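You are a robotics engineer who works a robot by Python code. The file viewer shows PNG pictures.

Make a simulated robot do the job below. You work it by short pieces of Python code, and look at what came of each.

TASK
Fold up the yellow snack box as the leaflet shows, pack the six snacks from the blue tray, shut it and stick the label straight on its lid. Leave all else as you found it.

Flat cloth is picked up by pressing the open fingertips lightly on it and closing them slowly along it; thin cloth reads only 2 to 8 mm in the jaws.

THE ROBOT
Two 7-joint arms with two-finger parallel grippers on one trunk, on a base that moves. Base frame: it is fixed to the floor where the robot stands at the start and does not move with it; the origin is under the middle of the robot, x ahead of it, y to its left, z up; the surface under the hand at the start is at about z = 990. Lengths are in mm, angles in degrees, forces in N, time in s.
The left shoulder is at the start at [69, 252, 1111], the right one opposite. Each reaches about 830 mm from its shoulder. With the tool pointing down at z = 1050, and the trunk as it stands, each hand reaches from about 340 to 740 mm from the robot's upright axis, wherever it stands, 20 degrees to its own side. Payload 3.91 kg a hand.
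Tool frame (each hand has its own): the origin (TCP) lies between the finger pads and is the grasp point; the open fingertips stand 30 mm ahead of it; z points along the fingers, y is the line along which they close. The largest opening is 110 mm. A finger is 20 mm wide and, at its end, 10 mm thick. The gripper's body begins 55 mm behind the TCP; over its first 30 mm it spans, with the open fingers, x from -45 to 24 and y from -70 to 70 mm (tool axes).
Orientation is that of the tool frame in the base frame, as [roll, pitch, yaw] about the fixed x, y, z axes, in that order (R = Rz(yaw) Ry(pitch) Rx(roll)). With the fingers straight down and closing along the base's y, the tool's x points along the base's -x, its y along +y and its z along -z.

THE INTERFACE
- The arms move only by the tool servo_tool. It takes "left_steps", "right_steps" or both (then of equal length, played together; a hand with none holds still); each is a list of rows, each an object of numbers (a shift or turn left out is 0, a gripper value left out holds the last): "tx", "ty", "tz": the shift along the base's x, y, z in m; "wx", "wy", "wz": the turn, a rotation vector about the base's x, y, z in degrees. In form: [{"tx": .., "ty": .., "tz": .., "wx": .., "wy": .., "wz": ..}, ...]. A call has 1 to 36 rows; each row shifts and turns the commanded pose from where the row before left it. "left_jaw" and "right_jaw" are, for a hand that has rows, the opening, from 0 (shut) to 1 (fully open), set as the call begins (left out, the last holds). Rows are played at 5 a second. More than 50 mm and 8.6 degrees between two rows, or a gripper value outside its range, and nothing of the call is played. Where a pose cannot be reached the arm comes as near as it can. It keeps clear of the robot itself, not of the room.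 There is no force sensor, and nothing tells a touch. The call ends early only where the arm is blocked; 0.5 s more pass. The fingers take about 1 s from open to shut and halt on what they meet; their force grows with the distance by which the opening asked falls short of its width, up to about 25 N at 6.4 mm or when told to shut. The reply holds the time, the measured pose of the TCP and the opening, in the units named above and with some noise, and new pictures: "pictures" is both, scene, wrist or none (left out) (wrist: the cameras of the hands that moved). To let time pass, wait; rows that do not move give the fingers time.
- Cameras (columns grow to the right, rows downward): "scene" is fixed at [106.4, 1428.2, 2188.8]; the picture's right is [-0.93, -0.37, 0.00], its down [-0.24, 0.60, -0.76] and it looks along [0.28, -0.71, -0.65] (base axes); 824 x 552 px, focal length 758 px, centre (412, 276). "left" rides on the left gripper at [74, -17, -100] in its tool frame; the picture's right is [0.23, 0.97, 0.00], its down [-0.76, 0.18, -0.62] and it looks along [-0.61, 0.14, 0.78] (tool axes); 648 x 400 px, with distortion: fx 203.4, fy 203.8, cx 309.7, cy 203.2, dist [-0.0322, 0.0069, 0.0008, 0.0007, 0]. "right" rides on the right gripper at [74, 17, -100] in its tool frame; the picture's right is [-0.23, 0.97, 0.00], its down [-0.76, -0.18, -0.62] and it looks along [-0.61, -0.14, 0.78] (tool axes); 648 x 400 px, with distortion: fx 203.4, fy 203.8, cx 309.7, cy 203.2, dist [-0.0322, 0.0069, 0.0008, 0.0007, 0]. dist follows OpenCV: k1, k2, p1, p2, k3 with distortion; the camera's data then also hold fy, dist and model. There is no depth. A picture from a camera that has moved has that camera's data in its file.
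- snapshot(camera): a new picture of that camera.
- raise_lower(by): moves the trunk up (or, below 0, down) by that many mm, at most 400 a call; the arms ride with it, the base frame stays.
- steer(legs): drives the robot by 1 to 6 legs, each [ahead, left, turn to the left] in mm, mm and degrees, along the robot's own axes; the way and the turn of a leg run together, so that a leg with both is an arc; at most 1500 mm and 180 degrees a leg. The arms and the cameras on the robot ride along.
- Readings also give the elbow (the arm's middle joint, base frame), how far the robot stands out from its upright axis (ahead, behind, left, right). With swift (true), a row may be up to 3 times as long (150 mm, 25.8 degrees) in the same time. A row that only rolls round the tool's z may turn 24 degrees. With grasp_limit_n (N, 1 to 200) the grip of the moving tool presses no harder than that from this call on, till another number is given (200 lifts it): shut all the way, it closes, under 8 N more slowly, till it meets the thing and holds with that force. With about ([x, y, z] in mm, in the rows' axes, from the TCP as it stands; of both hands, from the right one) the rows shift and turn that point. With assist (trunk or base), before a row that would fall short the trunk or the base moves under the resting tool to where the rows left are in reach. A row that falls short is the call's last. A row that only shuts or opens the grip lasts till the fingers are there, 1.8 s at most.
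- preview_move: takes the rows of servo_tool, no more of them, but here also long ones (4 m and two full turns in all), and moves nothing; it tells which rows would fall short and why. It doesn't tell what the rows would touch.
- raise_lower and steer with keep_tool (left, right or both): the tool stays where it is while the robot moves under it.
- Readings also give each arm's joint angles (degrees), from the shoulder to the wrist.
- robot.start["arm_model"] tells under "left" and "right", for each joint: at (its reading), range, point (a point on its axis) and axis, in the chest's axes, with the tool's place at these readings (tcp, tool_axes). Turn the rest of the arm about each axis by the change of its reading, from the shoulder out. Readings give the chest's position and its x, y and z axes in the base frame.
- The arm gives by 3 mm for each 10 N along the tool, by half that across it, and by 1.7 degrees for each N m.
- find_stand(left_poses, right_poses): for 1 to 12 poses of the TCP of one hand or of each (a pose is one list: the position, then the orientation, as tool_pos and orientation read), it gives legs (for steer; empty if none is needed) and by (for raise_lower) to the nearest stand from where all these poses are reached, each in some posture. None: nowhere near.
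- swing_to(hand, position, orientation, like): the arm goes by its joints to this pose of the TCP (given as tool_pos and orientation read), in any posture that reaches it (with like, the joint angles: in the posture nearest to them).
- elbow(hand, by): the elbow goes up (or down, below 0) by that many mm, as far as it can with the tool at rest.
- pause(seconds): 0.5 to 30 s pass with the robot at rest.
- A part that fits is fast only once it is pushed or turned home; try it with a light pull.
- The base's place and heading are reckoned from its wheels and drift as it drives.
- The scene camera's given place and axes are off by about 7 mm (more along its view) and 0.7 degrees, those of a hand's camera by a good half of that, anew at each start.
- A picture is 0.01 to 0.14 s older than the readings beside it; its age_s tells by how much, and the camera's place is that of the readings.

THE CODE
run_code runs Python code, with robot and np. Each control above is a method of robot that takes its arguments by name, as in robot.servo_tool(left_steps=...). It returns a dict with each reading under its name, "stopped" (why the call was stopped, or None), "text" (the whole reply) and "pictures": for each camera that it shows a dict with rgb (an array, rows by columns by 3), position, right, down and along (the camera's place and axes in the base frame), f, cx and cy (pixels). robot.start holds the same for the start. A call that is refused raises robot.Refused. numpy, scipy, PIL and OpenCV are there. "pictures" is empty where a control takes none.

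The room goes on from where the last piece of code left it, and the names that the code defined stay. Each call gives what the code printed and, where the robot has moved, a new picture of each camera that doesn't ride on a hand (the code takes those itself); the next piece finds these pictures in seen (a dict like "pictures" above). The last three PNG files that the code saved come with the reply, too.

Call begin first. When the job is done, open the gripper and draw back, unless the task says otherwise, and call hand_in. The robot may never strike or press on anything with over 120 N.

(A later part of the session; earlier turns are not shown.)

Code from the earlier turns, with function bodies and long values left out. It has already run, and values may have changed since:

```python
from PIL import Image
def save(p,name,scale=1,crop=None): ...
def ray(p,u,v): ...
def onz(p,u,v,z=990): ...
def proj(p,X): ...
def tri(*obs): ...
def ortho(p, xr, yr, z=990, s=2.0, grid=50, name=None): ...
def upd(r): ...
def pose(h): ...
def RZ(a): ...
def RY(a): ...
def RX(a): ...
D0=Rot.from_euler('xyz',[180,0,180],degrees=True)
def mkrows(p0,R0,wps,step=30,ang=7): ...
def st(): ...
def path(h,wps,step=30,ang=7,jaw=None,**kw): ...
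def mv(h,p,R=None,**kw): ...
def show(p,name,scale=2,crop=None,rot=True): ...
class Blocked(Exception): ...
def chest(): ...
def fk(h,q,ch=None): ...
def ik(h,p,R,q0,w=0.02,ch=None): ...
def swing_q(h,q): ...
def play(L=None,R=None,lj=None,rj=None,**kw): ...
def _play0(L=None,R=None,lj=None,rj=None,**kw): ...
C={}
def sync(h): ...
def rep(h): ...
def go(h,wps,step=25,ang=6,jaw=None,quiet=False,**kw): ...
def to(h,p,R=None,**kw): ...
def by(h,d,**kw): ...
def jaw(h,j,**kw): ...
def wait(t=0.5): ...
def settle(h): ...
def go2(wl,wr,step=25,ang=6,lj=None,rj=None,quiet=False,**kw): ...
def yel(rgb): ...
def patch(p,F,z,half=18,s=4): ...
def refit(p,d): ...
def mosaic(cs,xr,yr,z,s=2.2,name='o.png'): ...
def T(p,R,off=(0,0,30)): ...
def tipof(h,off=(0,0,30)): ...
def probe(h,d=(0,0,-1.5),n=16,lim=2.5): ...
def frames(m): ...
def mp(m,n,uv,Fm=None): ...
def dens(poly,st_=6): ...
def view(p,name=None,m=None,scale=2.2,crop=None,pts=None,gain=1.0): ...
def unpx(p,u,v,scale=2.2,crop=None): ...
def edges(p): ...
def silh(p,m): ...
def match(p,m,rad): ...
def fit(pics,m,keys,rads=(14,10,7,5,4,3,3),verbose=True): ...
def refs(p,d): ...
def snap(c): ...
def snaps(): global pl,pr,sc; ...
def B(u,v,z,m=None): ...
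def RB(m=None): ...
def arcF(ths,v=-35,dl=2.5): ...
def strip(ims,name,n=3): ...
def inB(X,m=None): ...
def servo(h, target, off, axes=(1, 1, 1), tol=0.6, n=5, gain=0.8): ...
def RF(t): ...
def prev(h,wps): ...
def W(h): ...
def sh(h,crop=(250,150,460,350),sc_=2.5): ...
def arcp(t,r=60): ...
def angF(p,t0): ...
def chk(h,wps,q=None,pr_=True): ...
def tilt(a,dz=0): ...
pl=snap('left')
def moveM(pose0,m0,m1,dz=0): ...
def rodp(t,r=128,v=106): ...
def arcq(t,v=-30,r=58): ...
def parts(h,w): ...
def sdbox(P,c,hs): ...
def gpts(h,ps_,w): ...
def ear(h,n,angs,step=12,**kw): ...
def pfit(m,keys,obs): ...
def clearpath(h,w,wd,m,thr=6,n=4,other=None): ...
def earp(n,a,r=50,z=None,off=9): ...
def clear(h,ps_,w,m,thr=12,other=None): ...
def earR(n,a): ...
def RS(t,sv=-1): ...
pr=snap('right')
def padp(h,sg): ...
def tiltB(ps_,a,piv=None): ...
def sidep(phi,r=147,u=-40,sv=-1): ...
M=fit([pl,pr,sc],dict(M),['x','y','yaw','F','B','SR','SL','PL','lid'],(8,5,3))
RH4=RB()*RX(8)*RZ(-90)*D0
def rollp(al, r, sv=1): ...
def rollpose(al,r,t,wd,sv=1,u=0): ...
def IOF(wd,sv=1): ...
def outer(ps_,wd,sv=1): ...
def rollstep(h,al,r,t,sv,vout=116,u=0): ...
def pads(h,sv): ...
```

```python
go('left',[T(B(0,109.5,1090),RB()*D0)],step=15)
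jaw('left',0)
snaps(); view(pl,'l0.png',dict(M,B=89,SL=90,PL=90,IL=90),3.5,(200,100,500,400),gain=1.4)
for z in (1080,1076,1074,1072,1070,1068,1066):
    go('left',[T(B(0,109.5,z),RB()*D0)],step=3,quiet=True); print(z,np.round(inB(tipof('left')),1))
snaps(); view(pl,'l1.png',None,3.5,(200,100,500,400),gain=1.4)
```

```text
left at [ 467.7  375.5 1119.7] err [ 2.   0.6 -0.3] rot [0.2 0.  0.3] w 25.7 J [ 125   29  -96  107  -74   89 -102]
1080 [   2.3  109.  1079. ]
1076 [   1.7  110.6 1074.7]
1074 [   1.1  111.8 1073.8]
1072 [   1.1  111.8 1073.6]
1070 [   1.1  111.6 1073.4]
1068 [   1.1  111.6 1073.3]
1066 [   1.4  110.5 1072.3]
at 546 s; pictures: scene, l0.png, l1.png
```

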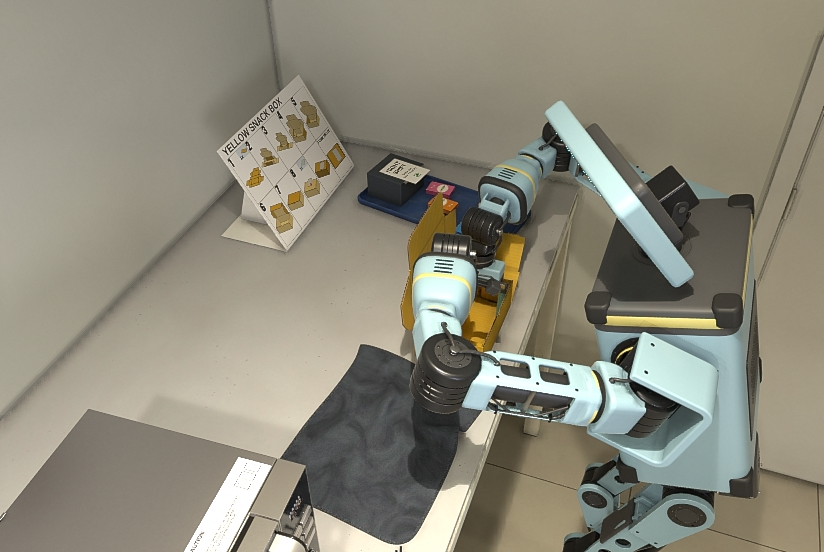

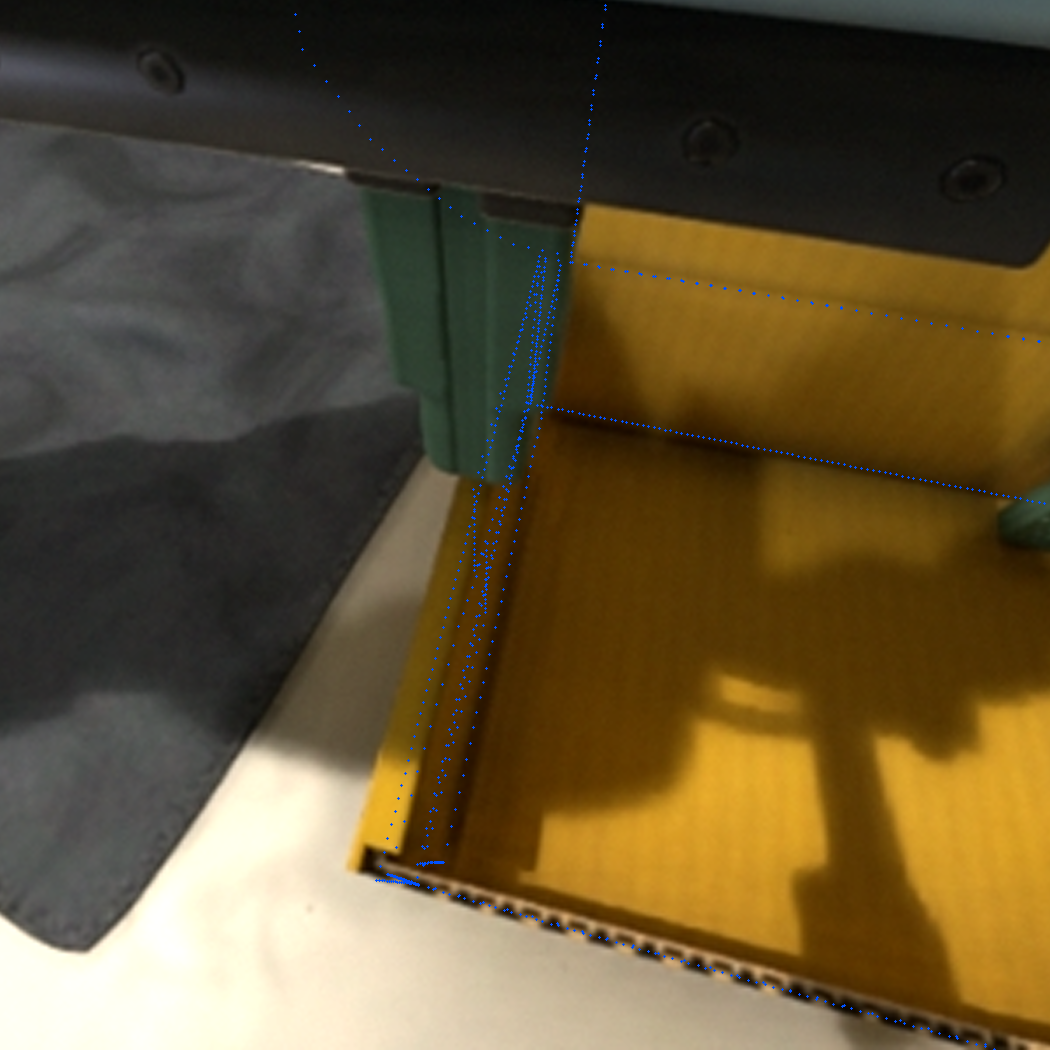

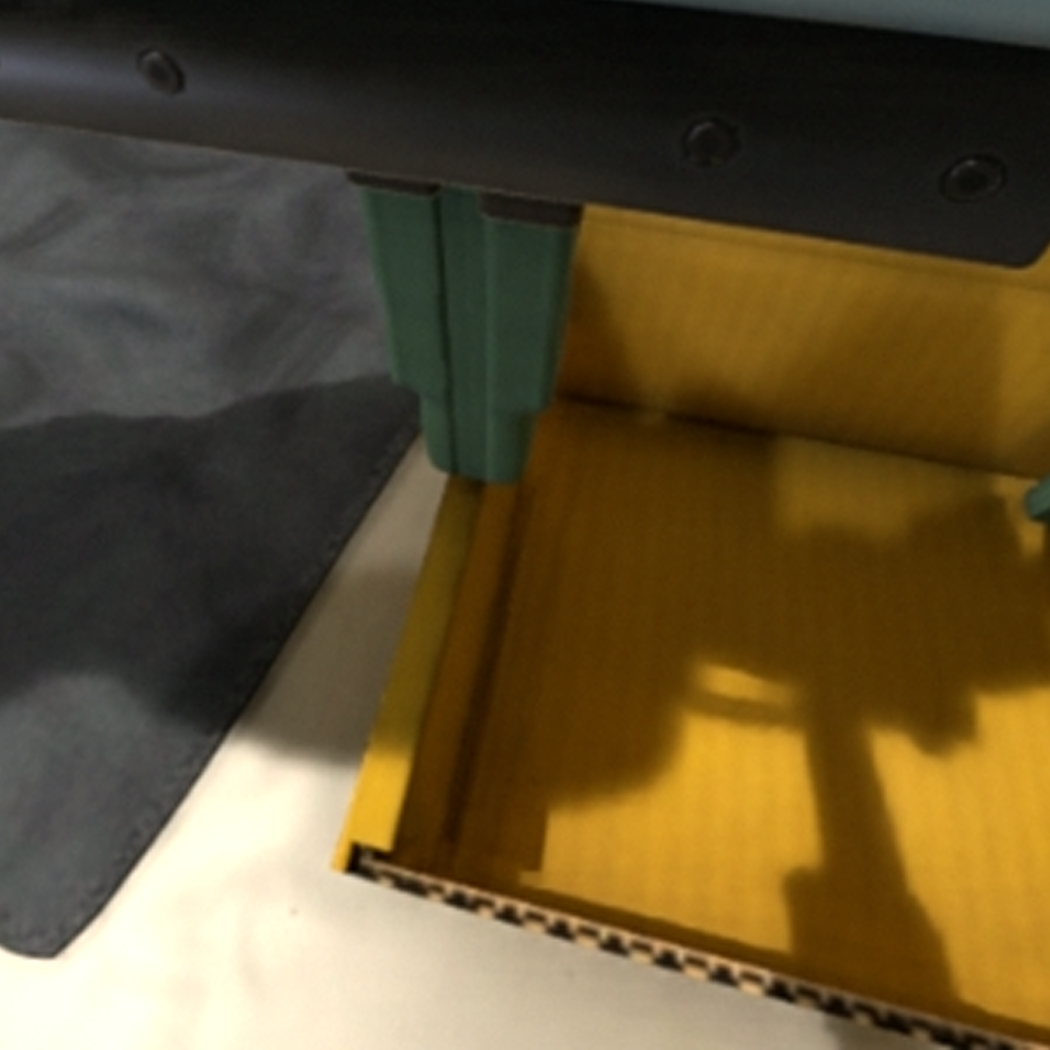

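```python
go('left',[T(B(0,109.5,1100),RB()*D0),T(B(-5,140,1120),RB()*D0)],step=20)
go('right',[T(B(0,-62,1010),RH4)],step=10)
jaw('right',0.6)
wr=[T(B(0,-66,1110),RH4),T(B(-20,-130,1180),RB()*RX(15)*RZ(-50)*D0),T(B(-10,-255,1170),RS(35),IOF(66,-1))]
M.update(SL=89,PL=90,IL=91,B=89)
chk('right',wr); clearpath('right',wr,66,M,8)
go('right',wr,step=25,ang=8)
LG=RB()*RZ(90)*D0
wl=[T(B(-20,70,1120),RB()*RZ(45)*D0),T(B(-10,55,1100),LG),T(B(0,45,1015),LG)]
chk('left',wl); clearpath('left',wl,0,M,8)
go('left',wl,step=25,ang=8)
snaps(); view(pl,'l0.png',M,gain=1.3); view(pl,'l1.png',None,5,(220,130,480,280),gain=1.6); view(sc,'c.png',None,4,(370,180,560,440))
```

```text
left at [ 462.4  404.7 1147.4] err [ 1.7 -0.7 -2.6] rot [0.1 0.  0.2] w 0.0 J [ 128   34  -94  109  -71   92 -105]
right at [ 465.3  198.4 1039.3] err [-0.5 -0.9 -0.4] rot [ 0.3  0.  -0. ] w 109.6 J [ 120   31 -104  111  -80   72  -14]
[129  31 -97 107 -69  81 -16] err 0.0 elbow [ 355. -119. 1323.] wrist [ 466.  169. 1328.]
[130  46 -86 111 -62  89 -61] err 0.0 elbow [ 310. -187. 1314.] wrist [ 446.   78. 1393.]
[ 114   74  -79  106  -54   86 -144] err 0.0 elbow [ 192. -282. 1235.] wrist [ 456. -151. 1326.]
wp 0 0.25 ['body/lid 7', 'body/WR 7']
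wp 0 0.5 ['body/lid 7', 'body/WR 7']
wp 0 0.75 ['body/lid 7', 'body/tuck 8', 'body/WR 7']
wp 0 1.0 ['body/lid 8', 'body/tuck 8', 'body/WR 8']
right at [ 454.3  -43.9 1168.5] err [-1.6 -1.9 -1.4] rot [ 0.4  0.1 -0.1] w 66.3 J [ 111   74  -76  106  -54   87 -145]
[133  23 -99 105 -66  85 -55] err 0.0 elbow [ 367.  634. 1353.] wrist [ 446.  335. 1340.]
[ 135   19 -106  103  -65   79  -12] err 0.0 elbow [ 367.  613. 1365.] wrist [ 456.  320. 1320.]
[ 128   16 -111  102  -73   71  -10] err 0.0 elbow [ 389.  596. 1324.] wrist [ 466.  310. 1235.]
wp 2 1.0 ['body/lid 7']
left at [ 465.6  310.  1044.4] err [-0.2 -0.4 -0.6] rot [-0. -0. -0.] w 0.0 J [ 128   16 -110  103  -73   73   -9]
at 558 s; pictures: scene, l0.png, l1.png, c.png
```

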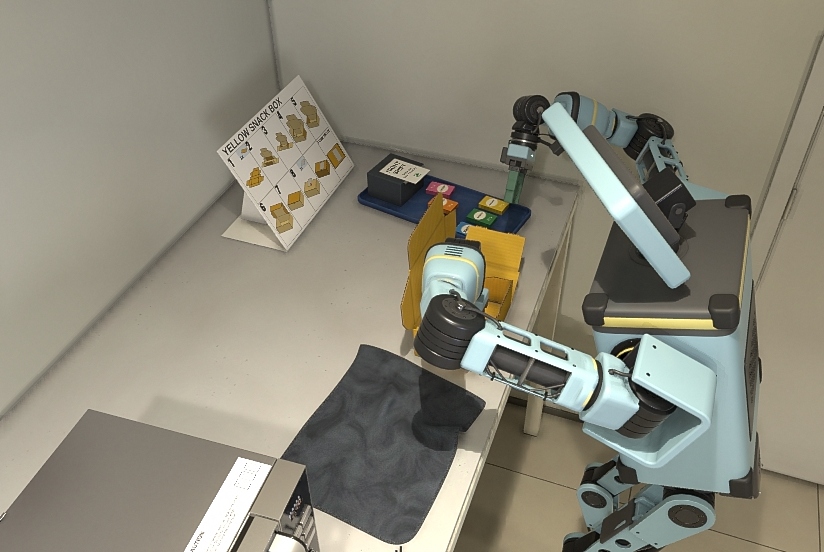

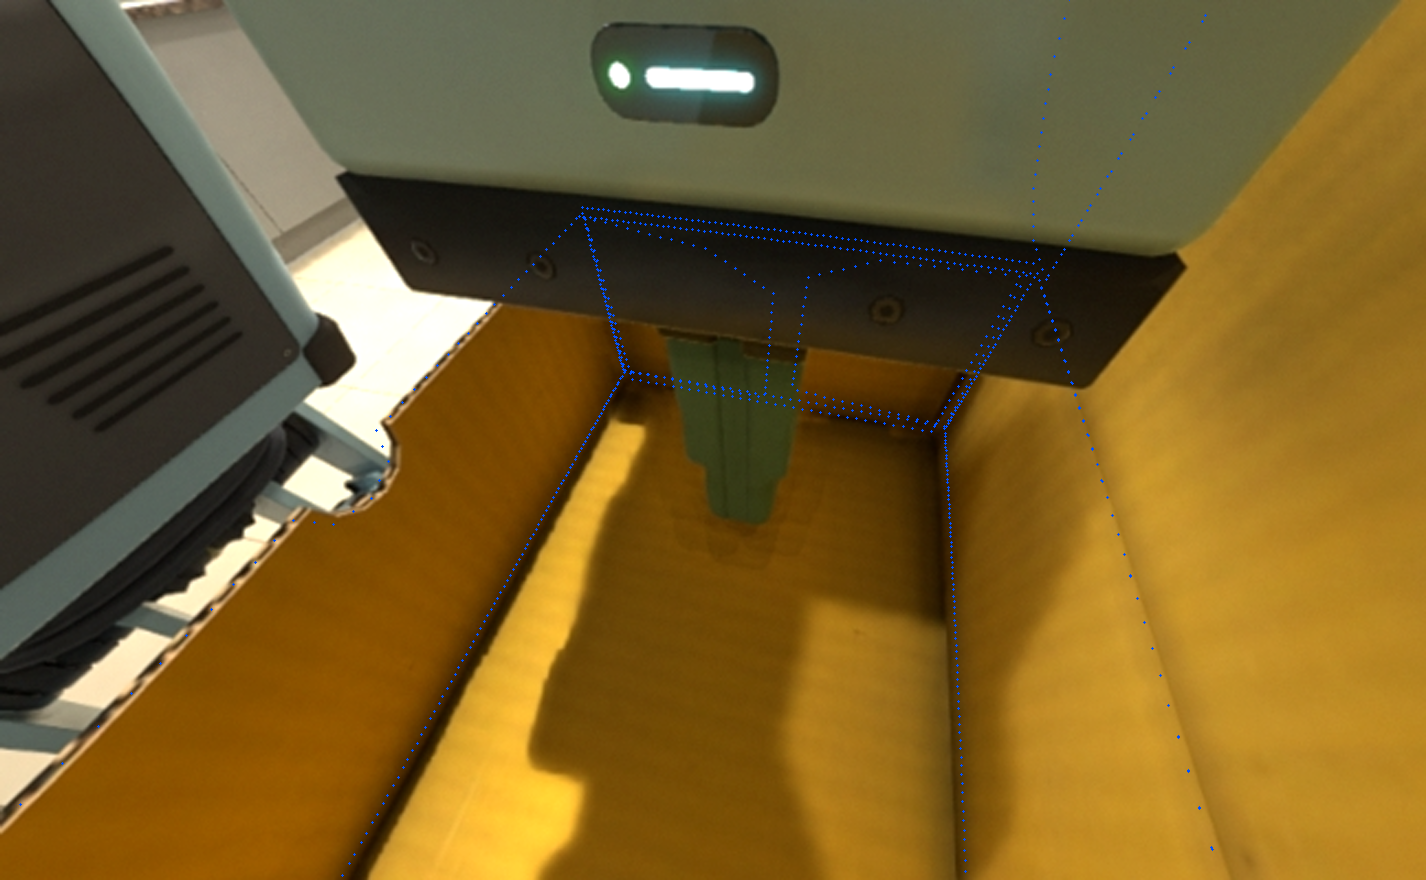

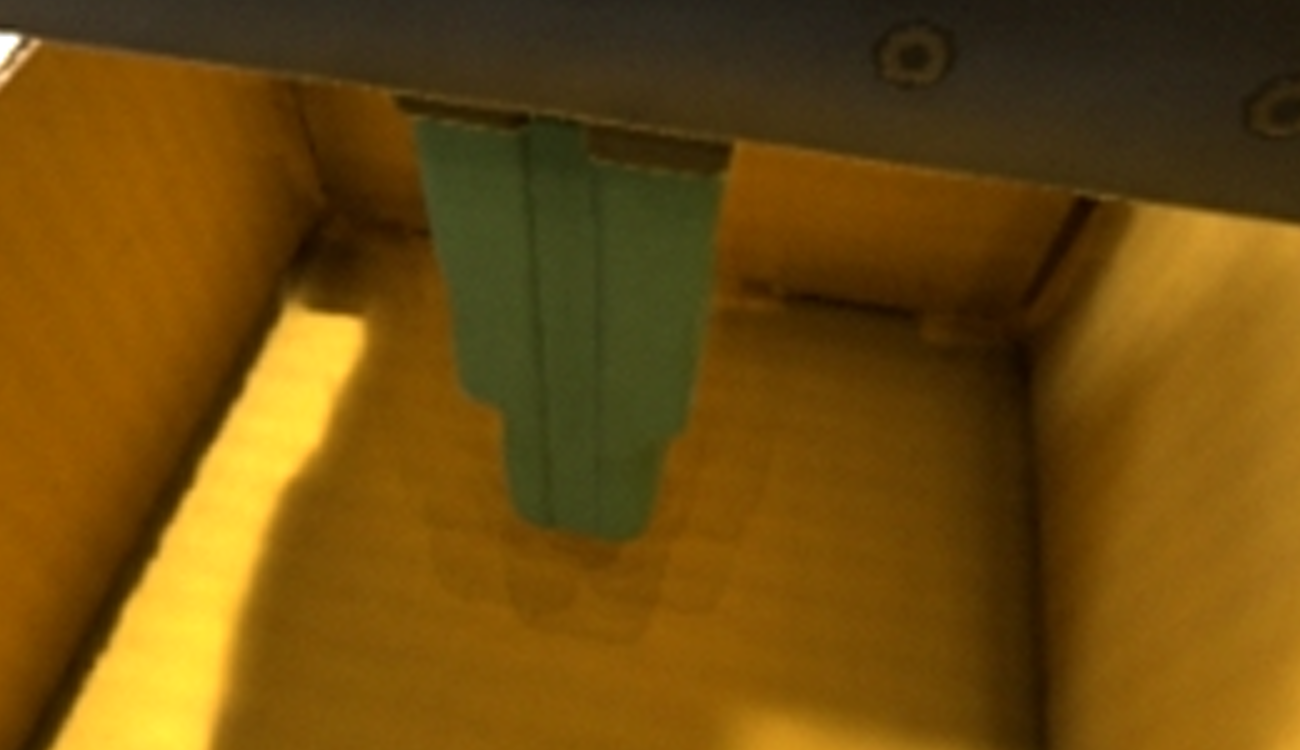

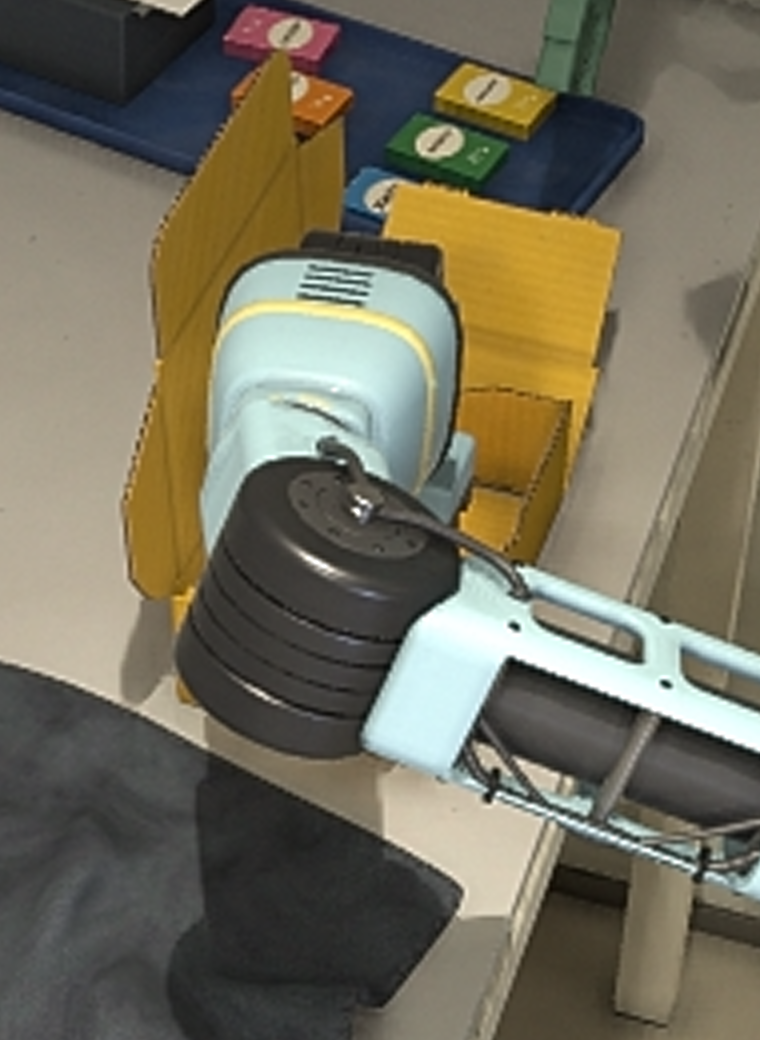

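```python
jaw('left',0.9)
go('left',[T(B(-3,62,1012),LG)],step=10)
def avg(c,n=6):
    ps=[snap(c) for _ in range(n)]; p=dict(ps[-1]); p['rgb']=np.mean([q['rgb'].astype(float) for q in ps],0); return p
pa=avg('left')
im=view(pa,None,None,7,(250,150,460,240),gain=2.0)
Image.fromarray(np.ascontiguousarray(im)).save('l1.png')
pts=[B(u,v,994.2) for u in (-54,-25,25,54) for v in (100,103,106,109)]
view(pa,'l2.png',None,7,(250,150,460,240),gain=2.0,pts=pts);
```

```text
left at [ 462.4  327.8 1041.5] err [-0.3  0.4 -0.5] rot [-0. -0. -0.] w 98.5 J [ 128   19 -110  105  -74   72   -9]
at 560 s; pictures: scene, l1.png, l2.png
```

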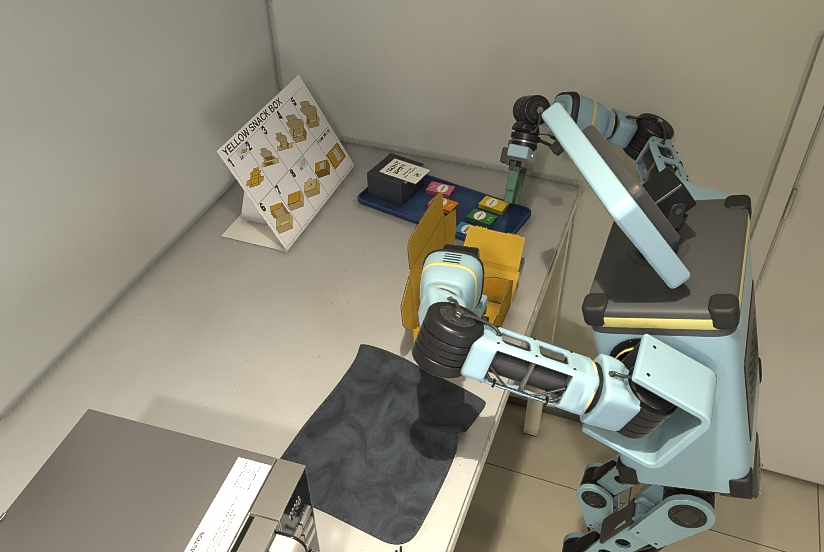

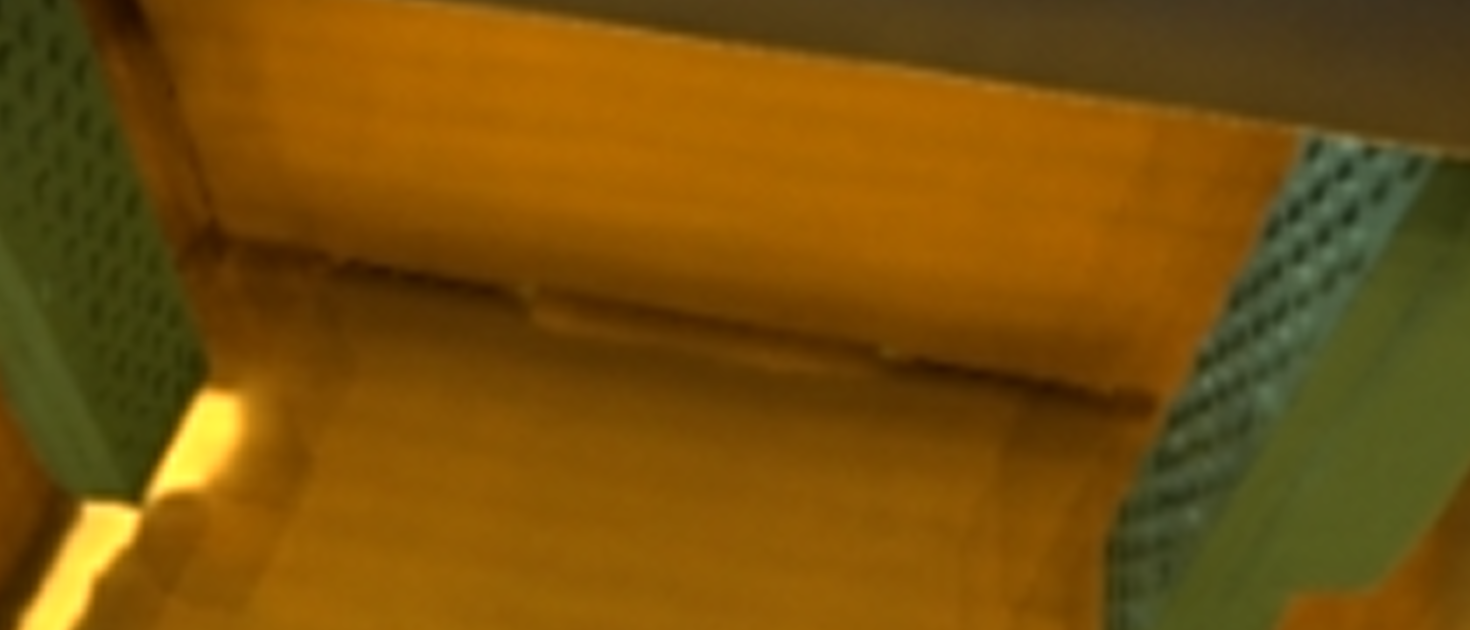

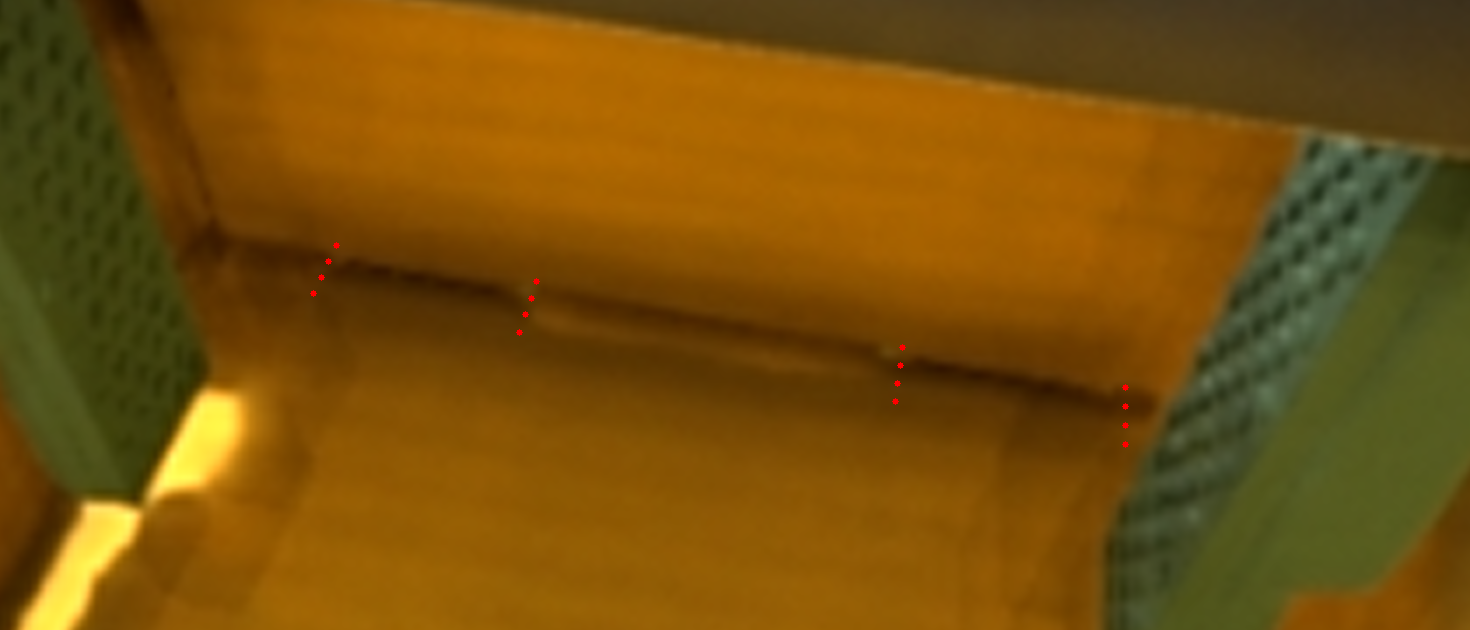

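```python
jaw('left',0.3)
wl=[T(B(-8,55,1100),LG),T(B(-20,85,1115),RB()*RZ(45)*D0),T(B(-3,110,1100),RB()*D0)]
clearpath('left',wl,33,M,6)
go('left',wl,step=25,ang=8)
snaps()
M=fit([pl,pr,sc],dict(M),['x','y','yaw','F','B','SR','PR','SL','lid'],(8,5,3))
view(pl,'l.png',M); view(pr,'r.png',M)
```

```text
left at [ 464.   376.4 1129.3] err [ 1.3  1.  -0.7] rot [-0.   0.1 -0. ] w 32.6 J [ 126   29  -96  107  -73   89 -103]
{'x': 468.9, 'y': 265.8, 'yaw': -0.2, 'z': 993, 'F': 90.4, 'B': 89.7, 'lid': -3.6, 'WL': 7.3, 'pitch': 0, 'roll': 0, 'SL': 87.8, 'FL': 91, 'FR': 90, 'BL': 86, 'BR': 90, 'SR': 39.3, 'PR': 1.8, 'IR': 1, 'PL': 90, 'IL': 91} res 0.63 {'base': 177, 'F': 221, 'FL': 38, 'SL': 174, 'PL': 96, 'BR': 34, 'SR': 86, 'PR': 9, 'IR': 154, 'WR': 60, 'B': 36, 'lid': 13, 'tuck': 121, 'WL': 128, 'FR': 7, 'BL': 12}
at 565 s; pictures: scene, l.png, r.png
```

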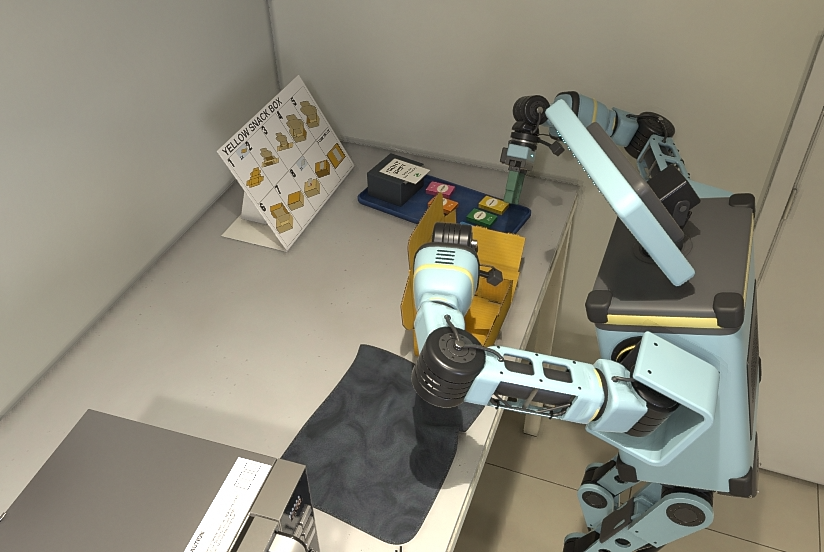

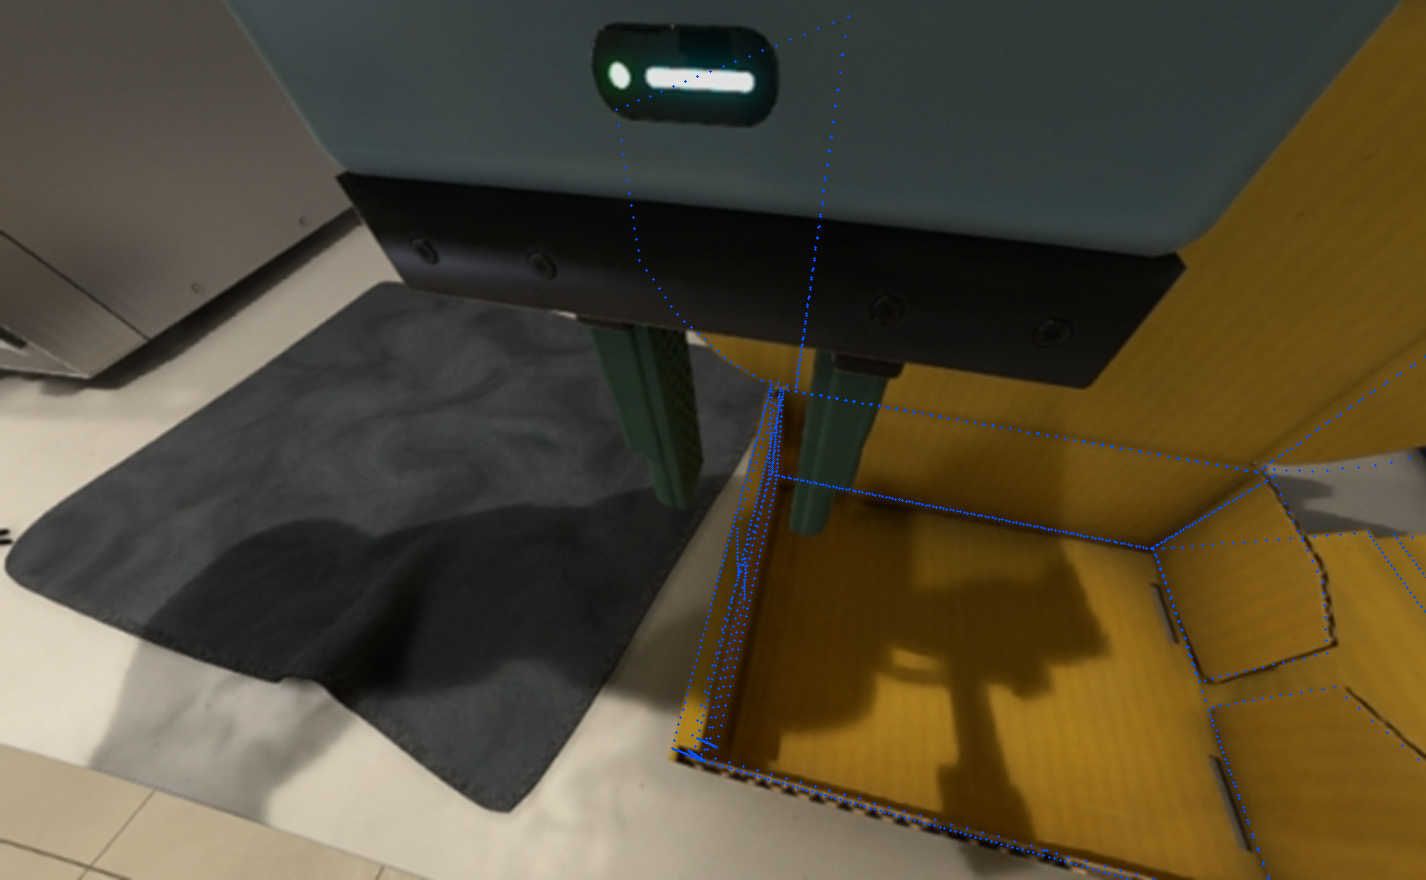

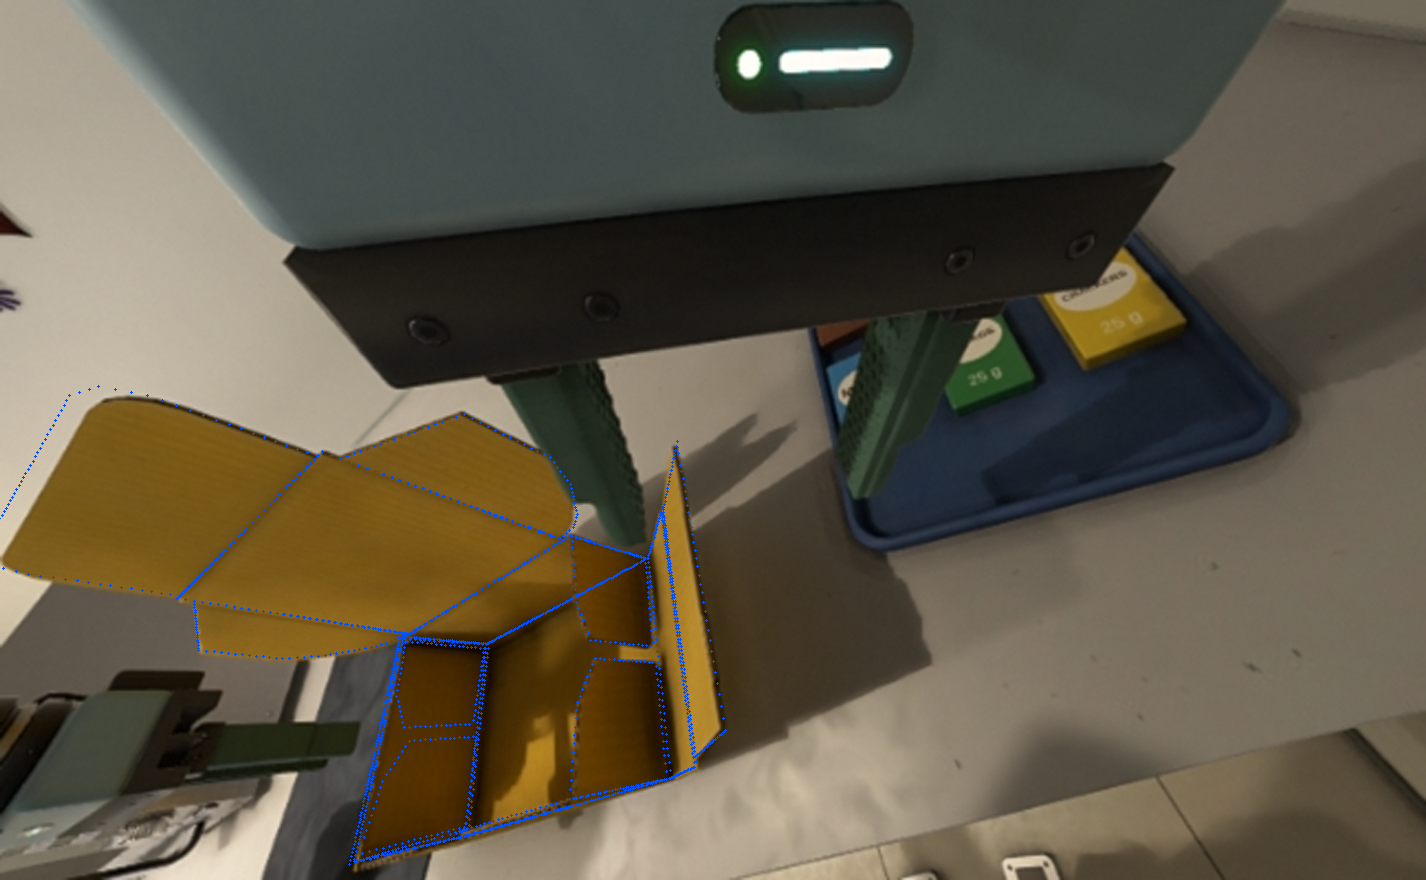

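```python
M.update(x=466.5,y=265.8,yaw=-0.1)
go('left',[T(B(0,109,1090),RB()*D0),T(B(0,109,1015),RB()*D0)],step=15)
pads('left',1)
jaw('left',0); pads('left',1)
by('left',[0,0,-2],quiet=True); pads('left',1)
sync('right')
wr=[T(B(0,-250,1105),RS(35),IOF(66,-1)),T(B(0,-228,1084),RS(35),IOF(66,-1))]
chk('right',wr); clearpath('right',wr,66,M,8)
go('right',wr,step=20)
print(inB(tipof('right',IOF(66,-1))))
snaps(); view(pr,'r.png',M)
```

```text
left at [ 466.9  375.3 1045.1] err [0.2 0.5 0.1] rot [-0.   0.   0.2] w 32.6 J [ 120   29 -101  109  -81   82 -101]
w 32.6 inner [   0.3   93.2 1015.1] outer [   0.2  125.8 1015.1] err [0.2 0.5 0.1] tilt 0.0
w 9.1 inner [   0.2  105.  1015. ] outer [   0.2  114.1 1015. ] err [0.1 0.5 0. ] tilt -0.0
w 9.0 inner [   0.2  105.  1015. ] outer [   0.2  114.  1015. ] err [0.1 0.5 2. ] tilt -0.0
[ 107   74  -82  106  -58   79 -149] err 0.0 elbow [ 192. -282. 1219.] wrist [ 466. -146. 1261.]
[ 105   73  -84  109  -60   74 -147] err 0.0 elbow [ 200. -278. 1214.] wrist [ 466. -124. 1240.]
wp 1 0.5 ['f+tip/IR 6']
wp 1 0.75 ['f+tip/IR 4']
wp 1 1.0 ['f+tip/IR 3']
right at [ 467.9  -15.4 1083.9] err [ 1.9 -0.8 -0. ] rot [-0.2  0.5 -0.3] w 66.3 J [ 106   72  -85  108  -60   75 -147]
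[   2.2 -228.8 1083.8]
at 569 s; pictures: scene, r.png
```

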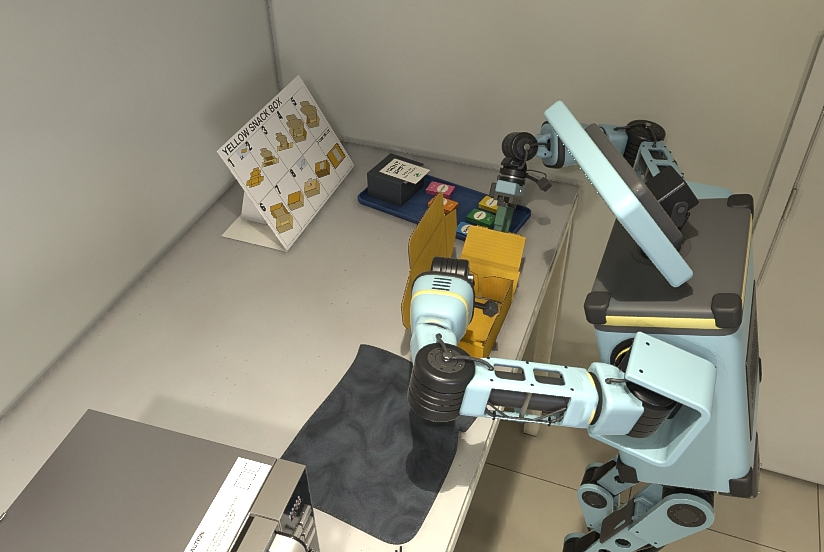

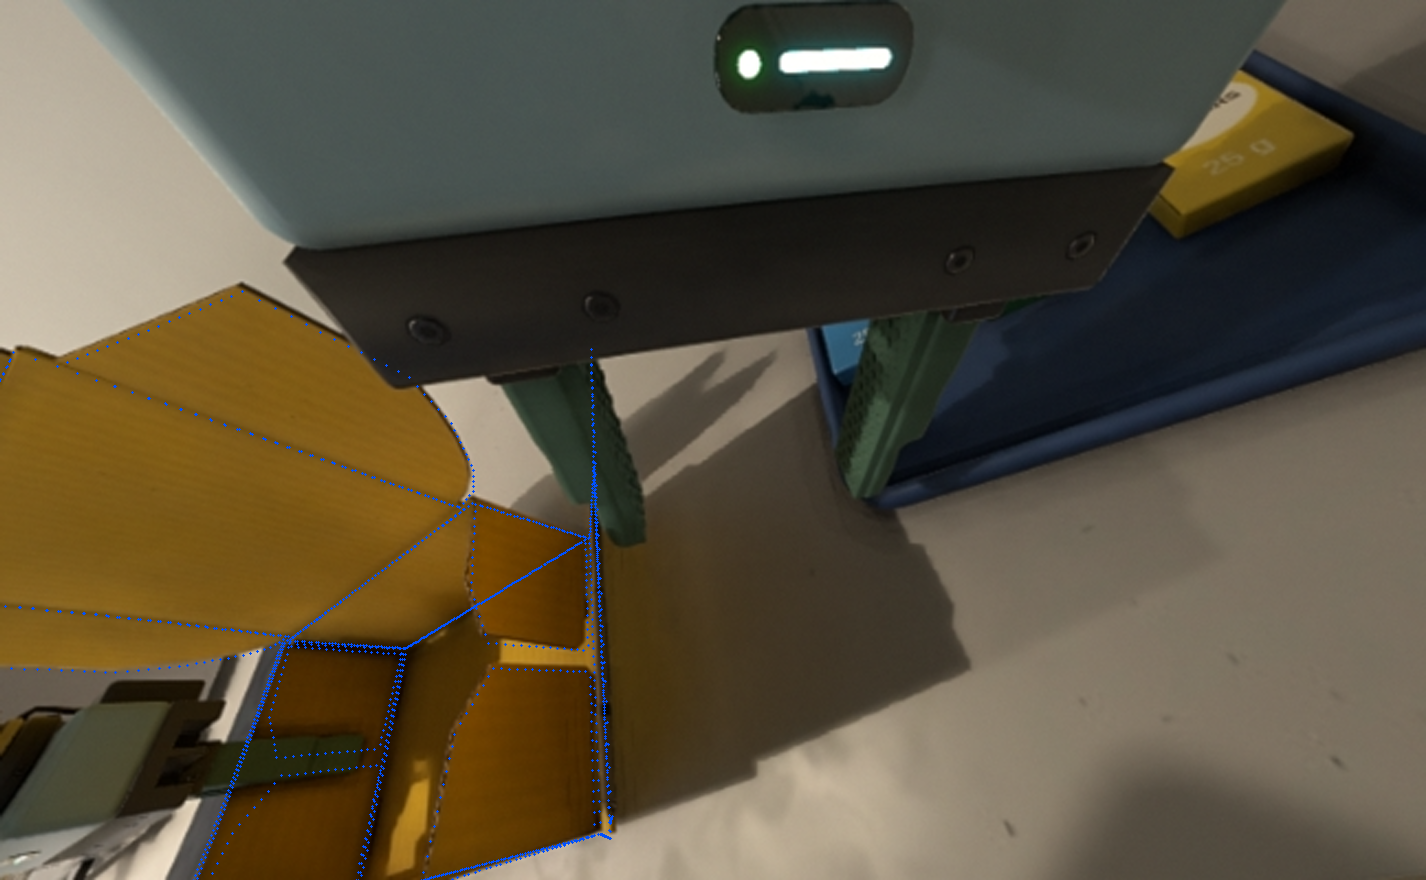

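```python
wr=[T(B(-1,-v,z),RS(t),IOF(66,-1)) for v,z,t in ((208,1087,35),(190,1099,34),(173,1110,33),(135,1121,30),(111,1122,28))]+[rollpose(150,54,25,66,-1,-1),rollpose(135,54,23,66,-1,-1)]
chk('right',wr[-2:])
go('right',wr,step=12)
snaps(); view(pr,'r0.png',dict(M,SR=90,PR=22,IR=23))
wr=[rollpose(120,54,22,66,-1),rollpose(105,53,20,66,-1),rollpose(90,52,18,66,-1),rollpose(78,52,17,66,-1)]
go('right',wr,step=8); pads('right',-1)
snaps(); view(pr,'r.png',dict(M,SR=88,PR=50,IR=52)); view(pl,'l.png',dict(M,SR=88,PR=50,IR=52))
```

```text
[ 116   50  -86  114  -69   75 -117] err 0.0 elbow [ 304. -208. 1254.] wrist [ 465.   51. 1301.]
[ 116   48  -87  113  -71   76 -115] err 0.0 elbow [ 314. -197. 1256.] wrist [ 465.   69. 1297.]
right at [ 466.6  141.3 1122.8] err [ 1.3 -2.   1. ] rot [-0.4  0.1 -0.3] w 66.0 J [ 116   48  -86  114  -71   76 -114]
right at [ 468.   168.4 1081.4] err [ 1.7  0.3 -0. ] rot [ 0.1  0.3 -0.4] w 66.4 J [ 116   42  -91  113  -77   75 -109]
w 66.4 inner [   1.9  -56.8 1062.5] outer [   1.3 -120.3 1043. ] err [ 1.7  0.3 -0. ] tilt 17.1
at 575 s; pictures: scene, r0.png, r.png, l.png
```

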